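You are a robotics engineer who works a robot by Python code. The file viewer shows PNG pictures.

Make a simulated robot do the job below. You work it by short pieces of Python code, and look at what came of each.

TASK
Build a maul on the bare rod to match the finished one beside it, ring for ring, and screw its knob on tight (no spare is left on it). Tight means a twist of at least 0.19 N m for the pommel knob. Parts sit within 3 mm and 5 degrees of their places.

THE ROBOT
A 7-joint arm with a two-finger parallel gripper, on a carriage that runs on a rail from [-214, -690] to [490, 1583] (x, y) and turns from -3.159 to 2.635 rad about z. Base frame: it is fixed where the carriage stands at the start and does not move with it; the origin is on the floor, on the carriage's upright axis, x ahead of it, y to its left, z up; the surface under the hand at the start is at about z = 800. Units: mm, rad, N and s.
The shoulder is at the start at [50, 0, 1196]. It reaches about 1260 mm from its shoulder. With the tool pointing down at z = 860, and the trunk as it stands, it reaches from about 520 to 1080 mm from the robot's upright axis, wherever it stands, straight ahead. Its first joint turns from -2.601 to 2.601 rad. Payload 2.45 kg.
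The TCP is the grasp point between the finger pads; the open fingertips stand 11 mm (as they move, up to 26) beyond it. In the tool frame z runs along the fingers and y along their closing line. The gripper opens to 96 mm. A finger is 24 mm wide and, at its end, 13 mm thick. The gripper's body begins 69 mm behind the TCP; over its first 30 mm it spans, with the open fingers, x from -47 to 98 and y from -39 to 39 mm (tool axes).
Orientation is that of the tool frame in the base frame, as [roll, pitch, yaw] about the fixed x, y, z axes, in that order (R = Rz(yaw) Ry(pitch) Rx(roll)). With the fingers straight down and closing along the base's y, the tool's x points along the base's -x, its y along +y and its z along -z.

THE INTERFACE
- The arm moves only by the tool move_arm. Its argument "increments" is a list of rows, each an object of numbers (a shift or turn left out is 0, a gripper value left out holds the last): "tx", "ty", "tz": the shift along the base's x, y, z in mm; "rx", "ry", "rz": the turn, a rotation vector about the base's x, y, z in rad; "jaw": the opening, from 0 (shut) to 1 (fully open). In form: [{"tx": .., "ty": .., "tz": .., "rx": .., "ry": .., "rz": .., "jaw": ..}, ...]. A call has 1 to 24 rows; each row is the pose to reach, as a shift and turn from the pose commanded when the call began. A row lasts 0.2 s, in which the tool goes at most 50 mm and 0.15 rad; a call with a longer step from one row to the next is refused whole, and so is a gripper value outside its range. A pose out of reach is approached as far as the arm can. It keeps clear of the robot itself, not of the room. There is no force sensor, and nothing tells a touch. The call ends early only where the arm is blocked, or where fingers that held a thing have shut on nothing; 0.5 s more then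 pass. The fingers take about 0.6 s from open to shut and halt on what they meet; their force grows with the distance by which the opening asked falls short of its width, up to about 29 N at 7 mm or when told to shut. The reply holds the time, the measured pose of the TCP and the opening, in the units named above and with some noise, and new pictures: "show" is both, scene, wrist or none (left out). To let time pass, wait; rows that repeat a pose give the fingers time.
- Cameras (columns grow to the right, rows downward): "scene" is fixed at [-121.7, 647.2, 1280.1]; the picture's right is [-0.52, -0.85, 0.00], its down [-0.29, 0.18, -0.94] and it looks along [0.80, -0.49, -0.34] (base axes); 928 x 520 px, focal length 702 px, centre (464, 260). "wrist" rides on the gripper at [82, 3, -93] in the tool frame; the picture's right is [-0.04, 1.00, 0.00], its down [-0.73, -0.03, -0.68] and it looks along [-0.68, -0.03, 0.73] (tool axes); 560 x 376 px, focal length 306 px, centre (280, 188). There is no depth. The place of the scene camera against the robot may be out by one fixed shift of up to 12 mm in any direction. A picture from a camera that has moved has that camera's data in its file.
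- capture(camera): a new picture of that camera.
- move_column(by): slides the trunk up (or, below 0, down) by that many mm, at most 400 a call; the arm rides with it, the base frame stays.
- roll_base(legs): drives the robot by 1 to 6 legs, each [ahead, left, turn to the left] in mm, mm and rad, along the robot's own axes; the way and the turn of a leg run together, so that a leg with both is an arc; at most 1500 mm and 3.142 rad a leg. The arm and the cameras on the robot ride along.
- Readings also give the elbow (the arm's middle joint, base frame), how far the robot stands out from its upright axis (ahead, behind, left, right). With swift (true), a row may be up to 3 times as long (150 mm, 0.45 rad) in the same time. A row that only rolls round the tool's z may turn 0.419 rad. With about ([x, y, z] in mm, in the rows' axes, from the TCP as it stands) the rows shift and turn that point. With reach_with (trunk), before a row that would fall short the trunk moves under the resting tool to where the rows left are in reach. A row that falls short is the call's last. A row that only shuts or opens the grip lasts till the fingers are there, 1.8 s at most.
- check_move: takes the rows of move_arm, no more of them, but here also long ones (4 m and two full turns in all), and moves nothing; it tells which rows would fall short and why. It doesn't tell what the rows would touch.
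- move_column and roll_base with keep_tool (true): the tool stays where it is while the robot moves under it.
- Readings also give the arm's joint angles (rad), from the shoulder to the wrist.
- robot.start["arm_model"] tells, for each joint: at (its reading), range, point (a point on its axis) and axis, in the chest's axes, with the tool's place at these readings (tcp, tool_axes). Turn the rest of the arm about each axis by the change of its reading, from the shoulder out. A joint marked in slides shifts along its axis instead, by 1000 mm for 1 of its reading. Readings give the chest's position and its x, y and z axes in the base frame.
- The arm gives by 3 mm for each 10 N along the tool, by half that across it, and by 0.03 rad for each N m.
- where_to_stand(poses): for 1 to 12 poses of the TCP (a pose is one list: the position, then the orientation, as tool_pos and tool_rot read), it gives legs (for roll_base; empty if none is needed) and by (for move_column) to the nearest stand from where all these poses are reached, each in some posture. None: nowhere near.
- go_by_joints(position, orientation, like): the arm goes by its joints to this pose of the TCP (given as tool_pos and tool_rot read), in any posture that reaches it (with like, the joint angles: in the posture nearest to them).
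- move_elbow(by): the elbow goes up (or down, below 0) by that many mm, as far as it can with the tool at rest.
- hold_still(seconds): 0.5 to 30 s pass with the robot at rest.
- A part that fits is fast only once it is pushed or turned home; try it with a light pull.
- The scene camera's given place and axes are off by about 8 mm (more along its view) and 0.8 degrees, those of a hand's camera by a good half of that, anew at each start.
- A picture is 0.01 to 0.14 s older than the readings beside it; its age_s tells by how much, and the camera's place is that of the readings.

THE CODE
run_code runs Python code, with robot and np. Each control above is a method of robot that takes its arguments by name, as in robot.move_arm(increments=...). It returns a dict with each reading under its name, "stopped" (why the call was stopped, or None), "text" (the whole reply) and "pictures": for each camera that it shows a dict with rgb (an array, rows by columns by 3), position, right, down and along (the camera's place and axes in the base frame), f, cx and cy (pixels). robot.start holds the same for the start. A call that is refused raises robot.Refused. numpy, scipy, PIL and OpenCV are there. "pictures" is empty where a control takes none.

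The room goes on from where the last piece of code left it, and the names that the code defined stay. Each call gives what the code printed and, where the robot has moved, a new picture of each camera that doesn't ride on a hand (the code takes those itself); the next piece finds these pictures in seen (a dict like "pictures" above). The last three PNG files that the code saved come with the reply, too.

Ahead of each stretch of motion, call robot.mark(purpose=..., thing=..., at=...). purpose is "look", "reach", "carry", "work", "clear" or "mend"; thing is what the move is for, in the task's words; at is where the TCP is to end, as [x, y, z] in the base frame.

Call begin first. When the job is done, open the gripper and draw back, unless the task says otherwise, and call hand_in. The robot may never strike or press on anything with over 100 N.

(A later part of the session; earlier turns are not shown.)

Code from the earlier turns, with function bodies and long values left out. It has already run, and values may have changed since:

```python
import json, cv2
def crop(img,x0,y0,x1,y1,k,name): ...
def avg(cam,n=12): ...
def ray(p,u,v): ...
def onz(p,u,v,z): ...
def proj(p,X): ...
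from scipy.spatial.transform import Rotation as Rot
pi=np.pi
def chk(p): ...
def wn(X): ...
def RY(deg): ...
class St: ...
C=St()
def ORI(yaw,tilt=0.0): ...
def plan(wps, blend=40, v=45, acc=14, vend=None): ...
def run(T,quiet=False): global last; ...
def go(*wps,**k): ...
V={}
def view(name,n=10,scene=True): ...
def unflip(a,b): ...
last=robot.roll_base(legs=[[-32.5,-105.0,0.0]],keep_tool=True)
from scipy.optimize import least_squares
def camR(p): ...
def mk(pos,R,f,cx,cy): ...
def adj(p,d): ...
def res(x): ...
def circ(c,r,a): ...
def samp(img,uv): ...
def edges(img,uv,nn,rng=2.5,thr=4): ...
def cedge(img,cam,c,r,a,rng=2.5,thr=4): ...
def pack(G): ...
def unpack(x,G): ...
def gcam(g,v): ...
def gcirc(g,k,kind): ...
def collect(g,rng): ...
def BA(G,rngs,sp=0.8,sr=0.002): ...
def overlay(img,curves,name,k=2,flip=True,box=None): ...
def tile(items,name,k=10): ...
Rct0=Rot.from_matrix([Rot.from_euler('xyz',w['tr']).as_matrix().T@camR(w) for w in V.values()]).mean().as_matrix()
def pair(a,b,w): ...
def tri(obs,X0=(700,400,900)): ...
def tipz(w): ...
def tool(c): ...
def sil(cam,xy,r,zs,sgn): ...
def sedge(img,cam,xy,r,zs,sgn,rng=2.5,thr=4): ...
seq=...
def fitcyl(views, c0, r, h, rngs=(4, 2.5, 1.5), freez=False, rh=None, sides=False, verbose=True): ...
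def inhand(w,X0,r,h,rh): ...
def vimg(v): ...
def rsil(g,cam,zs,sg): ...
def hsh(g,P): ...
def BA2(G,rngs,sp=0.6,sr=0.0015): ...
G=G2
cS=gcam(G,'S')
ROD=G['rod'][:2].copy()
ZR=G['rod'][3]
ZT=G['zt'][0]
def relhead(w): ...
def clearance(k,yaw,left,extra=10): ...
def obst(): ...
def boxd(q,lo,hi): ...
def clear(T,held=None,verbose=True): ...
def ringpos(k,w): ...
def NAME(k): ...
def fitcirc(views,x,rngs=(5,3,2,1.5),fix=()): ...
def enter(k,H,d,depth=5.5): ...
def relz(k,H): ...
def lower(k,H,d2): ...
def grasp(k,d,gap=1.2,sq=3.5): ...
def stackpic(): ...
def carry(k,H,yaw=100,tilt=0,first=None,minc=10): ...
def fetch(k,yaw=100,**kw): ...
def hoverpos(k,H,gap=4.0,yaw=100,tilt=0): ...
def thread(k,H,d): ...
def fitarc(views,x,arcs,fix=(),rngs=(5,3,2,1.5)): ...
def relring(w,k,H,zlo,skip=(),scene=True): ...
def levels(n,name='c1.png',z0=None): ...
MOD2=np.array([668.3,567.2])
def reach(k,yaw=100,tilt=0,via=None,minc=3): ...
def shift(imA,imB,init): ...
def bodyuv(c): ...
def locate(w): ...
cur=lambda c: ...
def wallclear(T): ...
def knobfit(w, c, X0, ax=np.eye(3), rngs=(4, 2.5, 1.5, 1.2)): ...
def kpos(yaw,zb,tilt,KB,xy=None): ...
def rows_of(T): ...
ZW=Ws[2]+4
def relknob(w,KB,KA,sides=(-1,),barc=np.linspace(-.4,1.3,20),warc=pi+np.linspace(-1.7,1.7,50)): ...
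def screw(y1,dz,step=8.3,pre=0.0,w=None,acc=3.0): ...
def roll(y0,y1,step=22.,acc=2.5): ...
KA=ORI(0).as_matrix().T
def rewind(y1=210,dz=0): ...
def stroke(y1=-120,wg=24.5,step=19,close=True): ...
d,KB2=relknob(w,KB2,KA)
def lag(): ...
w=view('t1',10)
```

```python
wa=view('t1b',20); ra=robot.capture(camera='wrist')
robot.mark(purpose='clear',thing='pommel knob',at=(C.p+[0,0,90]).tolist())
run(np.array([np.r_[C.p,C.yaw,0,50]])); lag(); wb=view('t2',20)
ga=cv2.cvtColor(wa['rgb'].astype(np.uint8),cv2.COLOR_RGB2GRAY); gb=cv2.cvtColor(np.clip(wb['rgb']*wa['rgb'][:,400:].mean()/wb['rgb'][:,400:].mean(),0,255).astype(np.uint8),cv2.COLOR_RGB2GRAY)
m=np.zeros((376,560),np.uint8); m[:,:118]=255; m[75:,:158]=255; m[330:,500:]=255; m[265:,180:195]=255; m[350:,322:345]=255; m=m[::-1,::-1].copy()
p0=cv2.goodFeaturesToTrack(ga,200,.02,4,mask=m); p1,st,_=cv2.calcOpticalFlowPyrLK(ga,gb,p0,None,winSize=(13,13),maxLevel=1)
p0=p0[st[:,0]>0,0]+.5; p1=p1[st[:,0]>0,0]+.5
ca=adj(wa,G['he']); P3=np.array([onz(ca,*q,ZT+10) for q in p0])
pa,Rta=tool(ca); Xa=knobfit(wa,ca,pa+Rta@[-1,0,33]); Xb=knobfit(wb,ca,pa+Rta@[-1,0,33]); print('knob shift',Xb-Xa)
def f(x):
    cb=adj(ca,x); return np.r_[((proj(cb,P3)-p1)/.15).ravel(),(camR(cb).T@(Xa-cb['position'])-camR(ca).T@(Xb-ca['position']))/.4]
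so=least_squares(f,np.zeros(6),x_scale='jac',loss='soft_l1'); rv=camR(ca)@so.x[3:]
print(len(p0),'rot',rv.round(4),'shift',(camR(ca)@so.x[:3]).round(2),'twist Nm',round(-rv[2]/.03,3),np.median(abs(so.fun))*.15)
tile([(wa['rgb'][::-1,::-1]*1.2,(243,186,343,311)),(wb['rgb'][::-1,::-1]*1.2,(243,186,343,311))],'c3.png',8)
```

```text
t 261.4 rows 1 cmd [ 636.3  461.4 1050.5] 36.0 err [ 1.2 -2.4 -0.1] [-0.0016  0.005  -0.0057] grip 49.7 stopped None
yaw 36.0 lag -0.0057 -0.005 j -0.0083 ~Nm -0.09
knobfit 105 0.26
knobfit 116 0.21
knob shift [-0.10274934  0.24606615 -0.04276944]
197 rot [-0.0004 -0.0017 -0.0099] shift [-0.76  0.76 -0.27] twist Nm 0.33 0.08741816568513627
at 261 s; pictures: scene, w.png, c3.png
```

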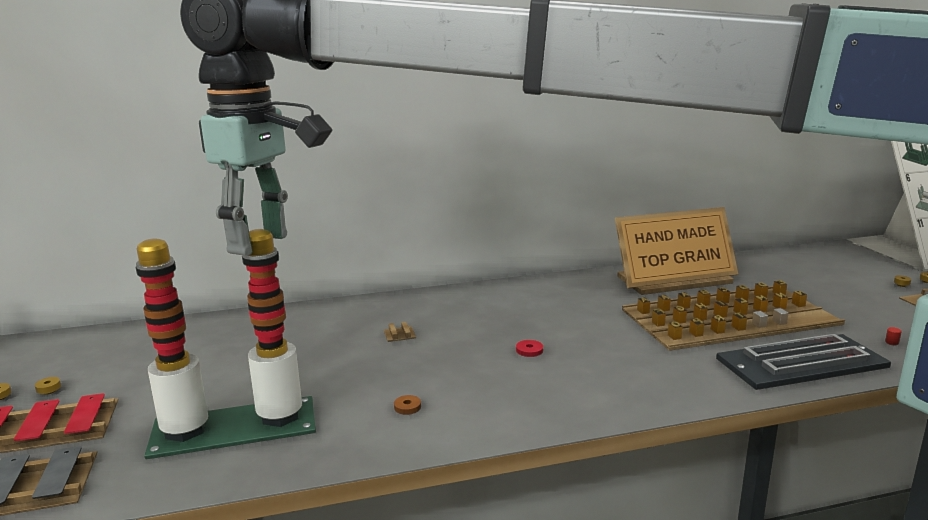

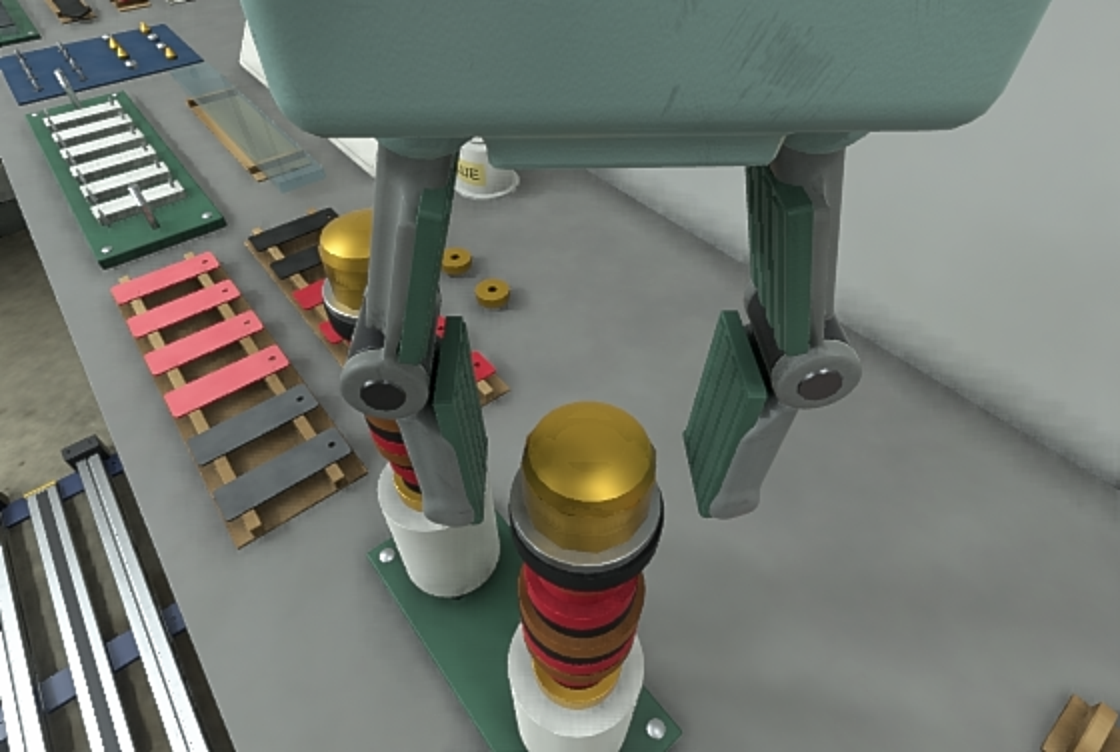

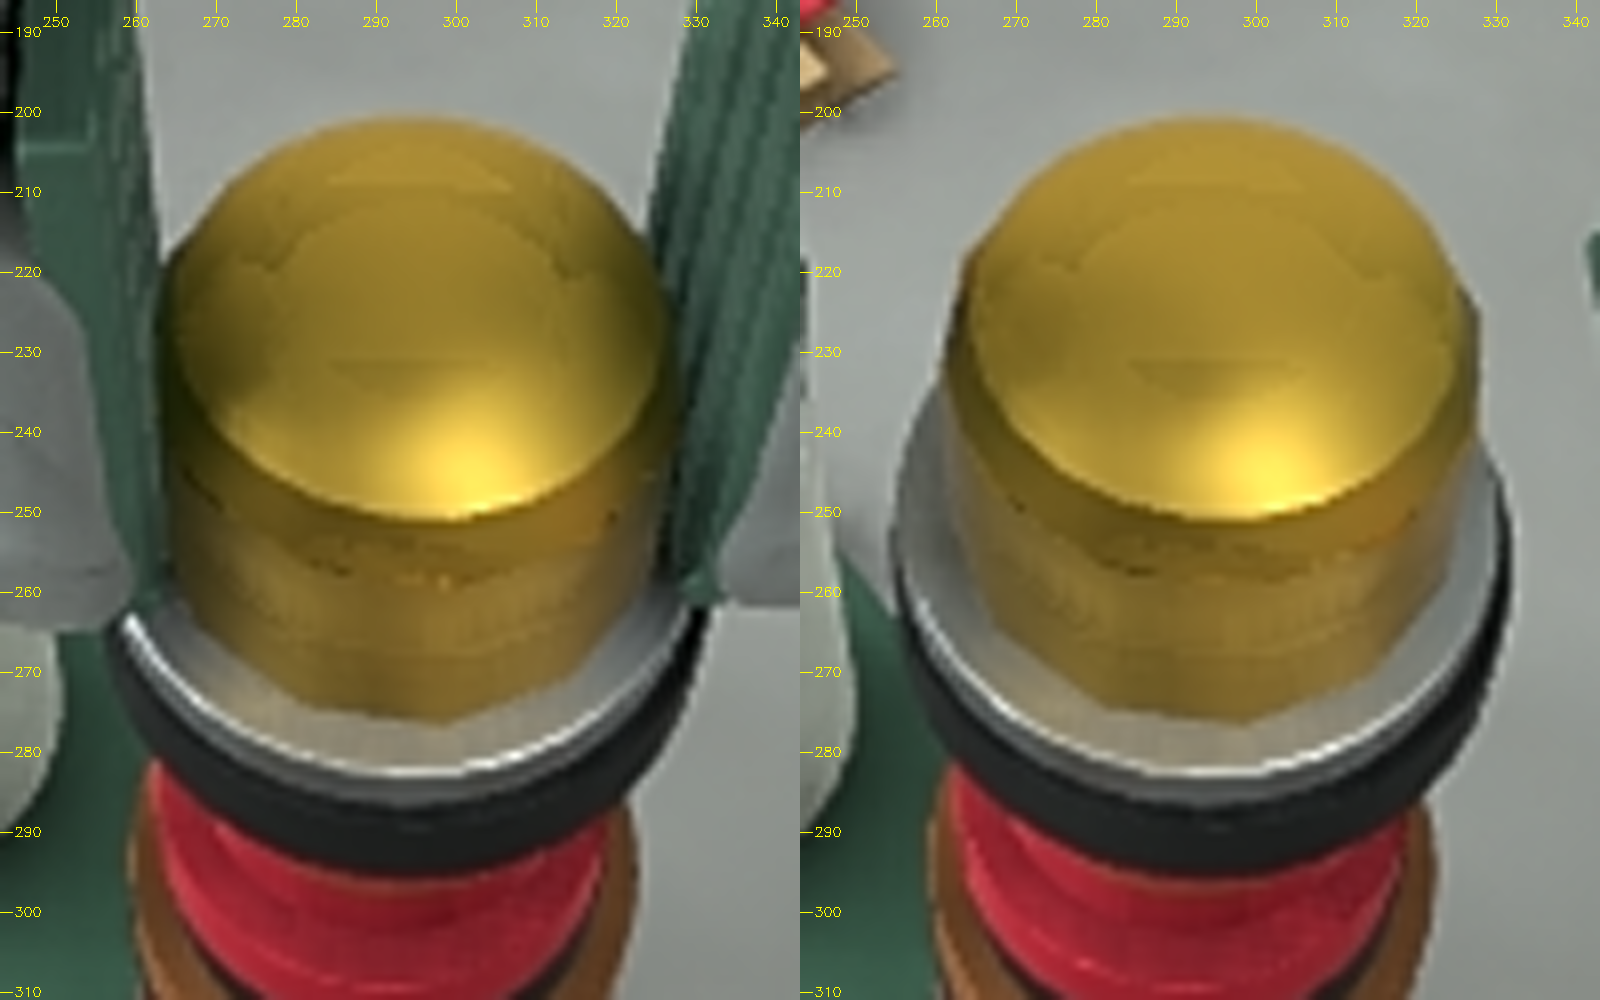

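```python
end=C.p+[-25,-110,110]
robot.mark(purpose='clear',thing='pommel knob',at=end.tolist())
T=plan([dict(p=C.p+[0,0,60],b=25,w=60),dict(p=end,w=96)],v=40,acc=12); clear(T); run(T)
Sf=avg('scene',16)['rgb']; cur=[]
for xy in(MOD2,ROD):
    z=ZT+95.4; a0=np.arctan2(*(xy-cS['position'][:2])[::-1])+pi
    for nm,r_ in seq+[('w',19),('knob',15.7),('top',15.7)]:
        cur.append(proj(cS,circ(np.r_[xy,z],r_,a0+np.linspace(-1.57,1.57,9)))); z+={'brass':10,'w':4,'knob':16}.get(nm,8)
overlay(Sf,cur,'c1.png',7,False,(120,220,320,445))
```

```text
clear {'finger': (13.5, 0), 'body': (88.4, 0), 'cam': (107.1, 0), 'wrist': (183.4, 0), 'boom': (193.6, 0)}
t 263.4 rows 8 cmd [ 611.3  351.4 1160.5] 36.0 err [ 0.8 -0.3 -0.7] [-0.0016  0.005  -0.0037] grip 94.7 stopped None
at 263 s; pictures: scene, c1.png
```

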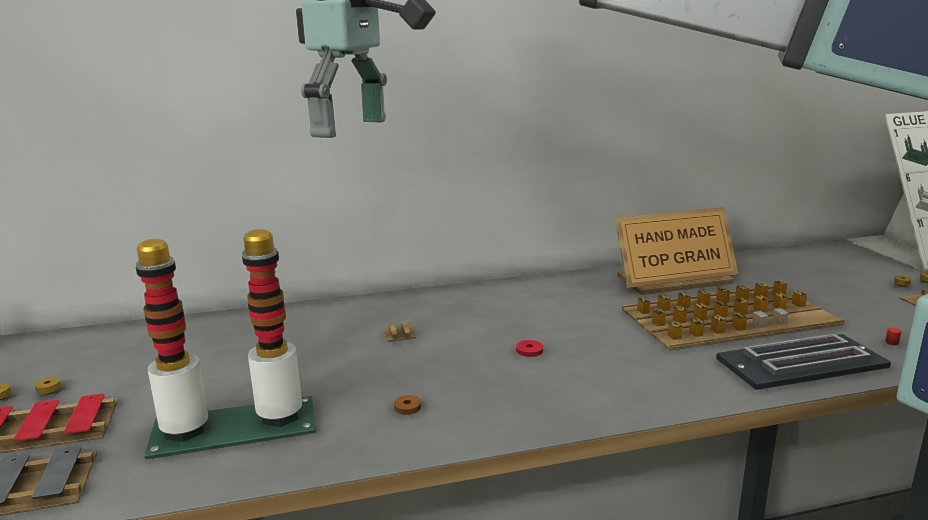

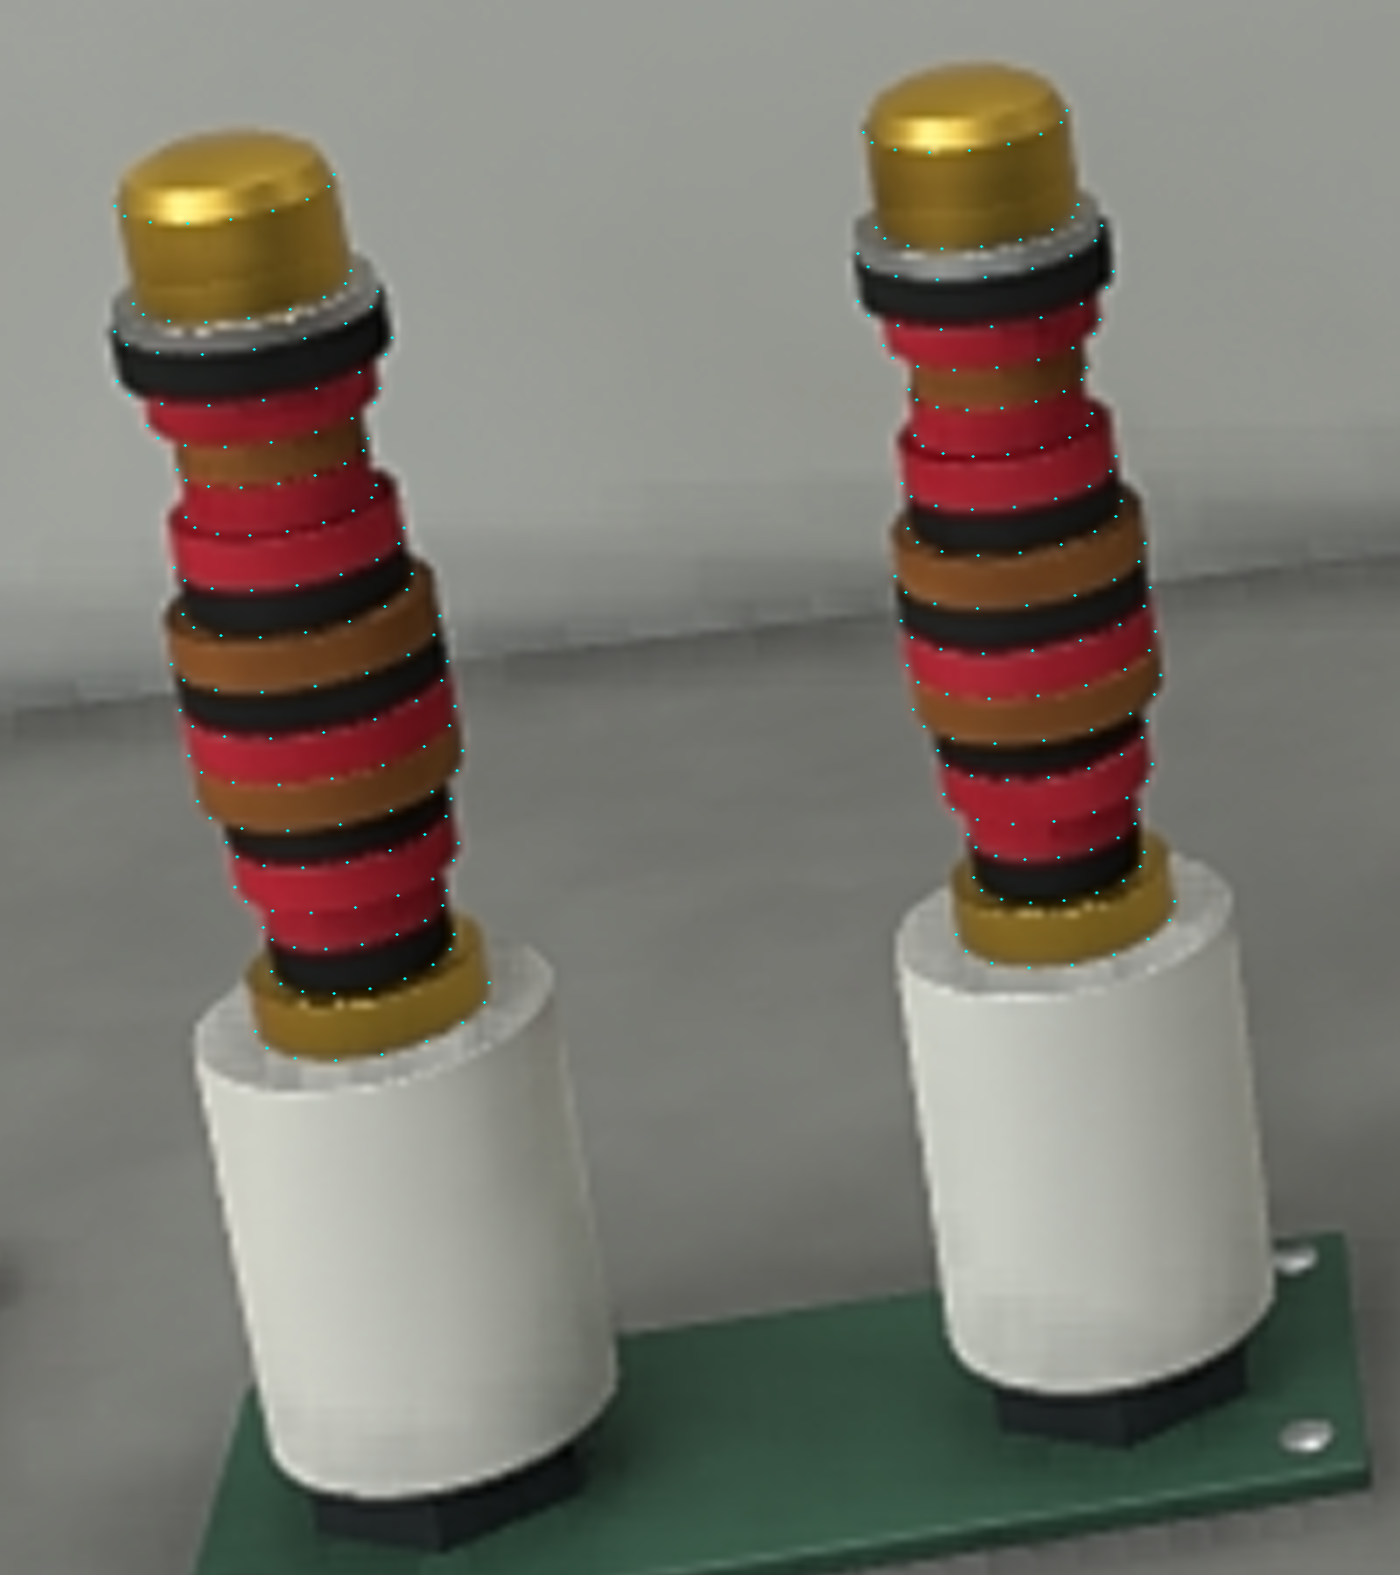

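Request:
hand_in()

```text
Handed in.
```

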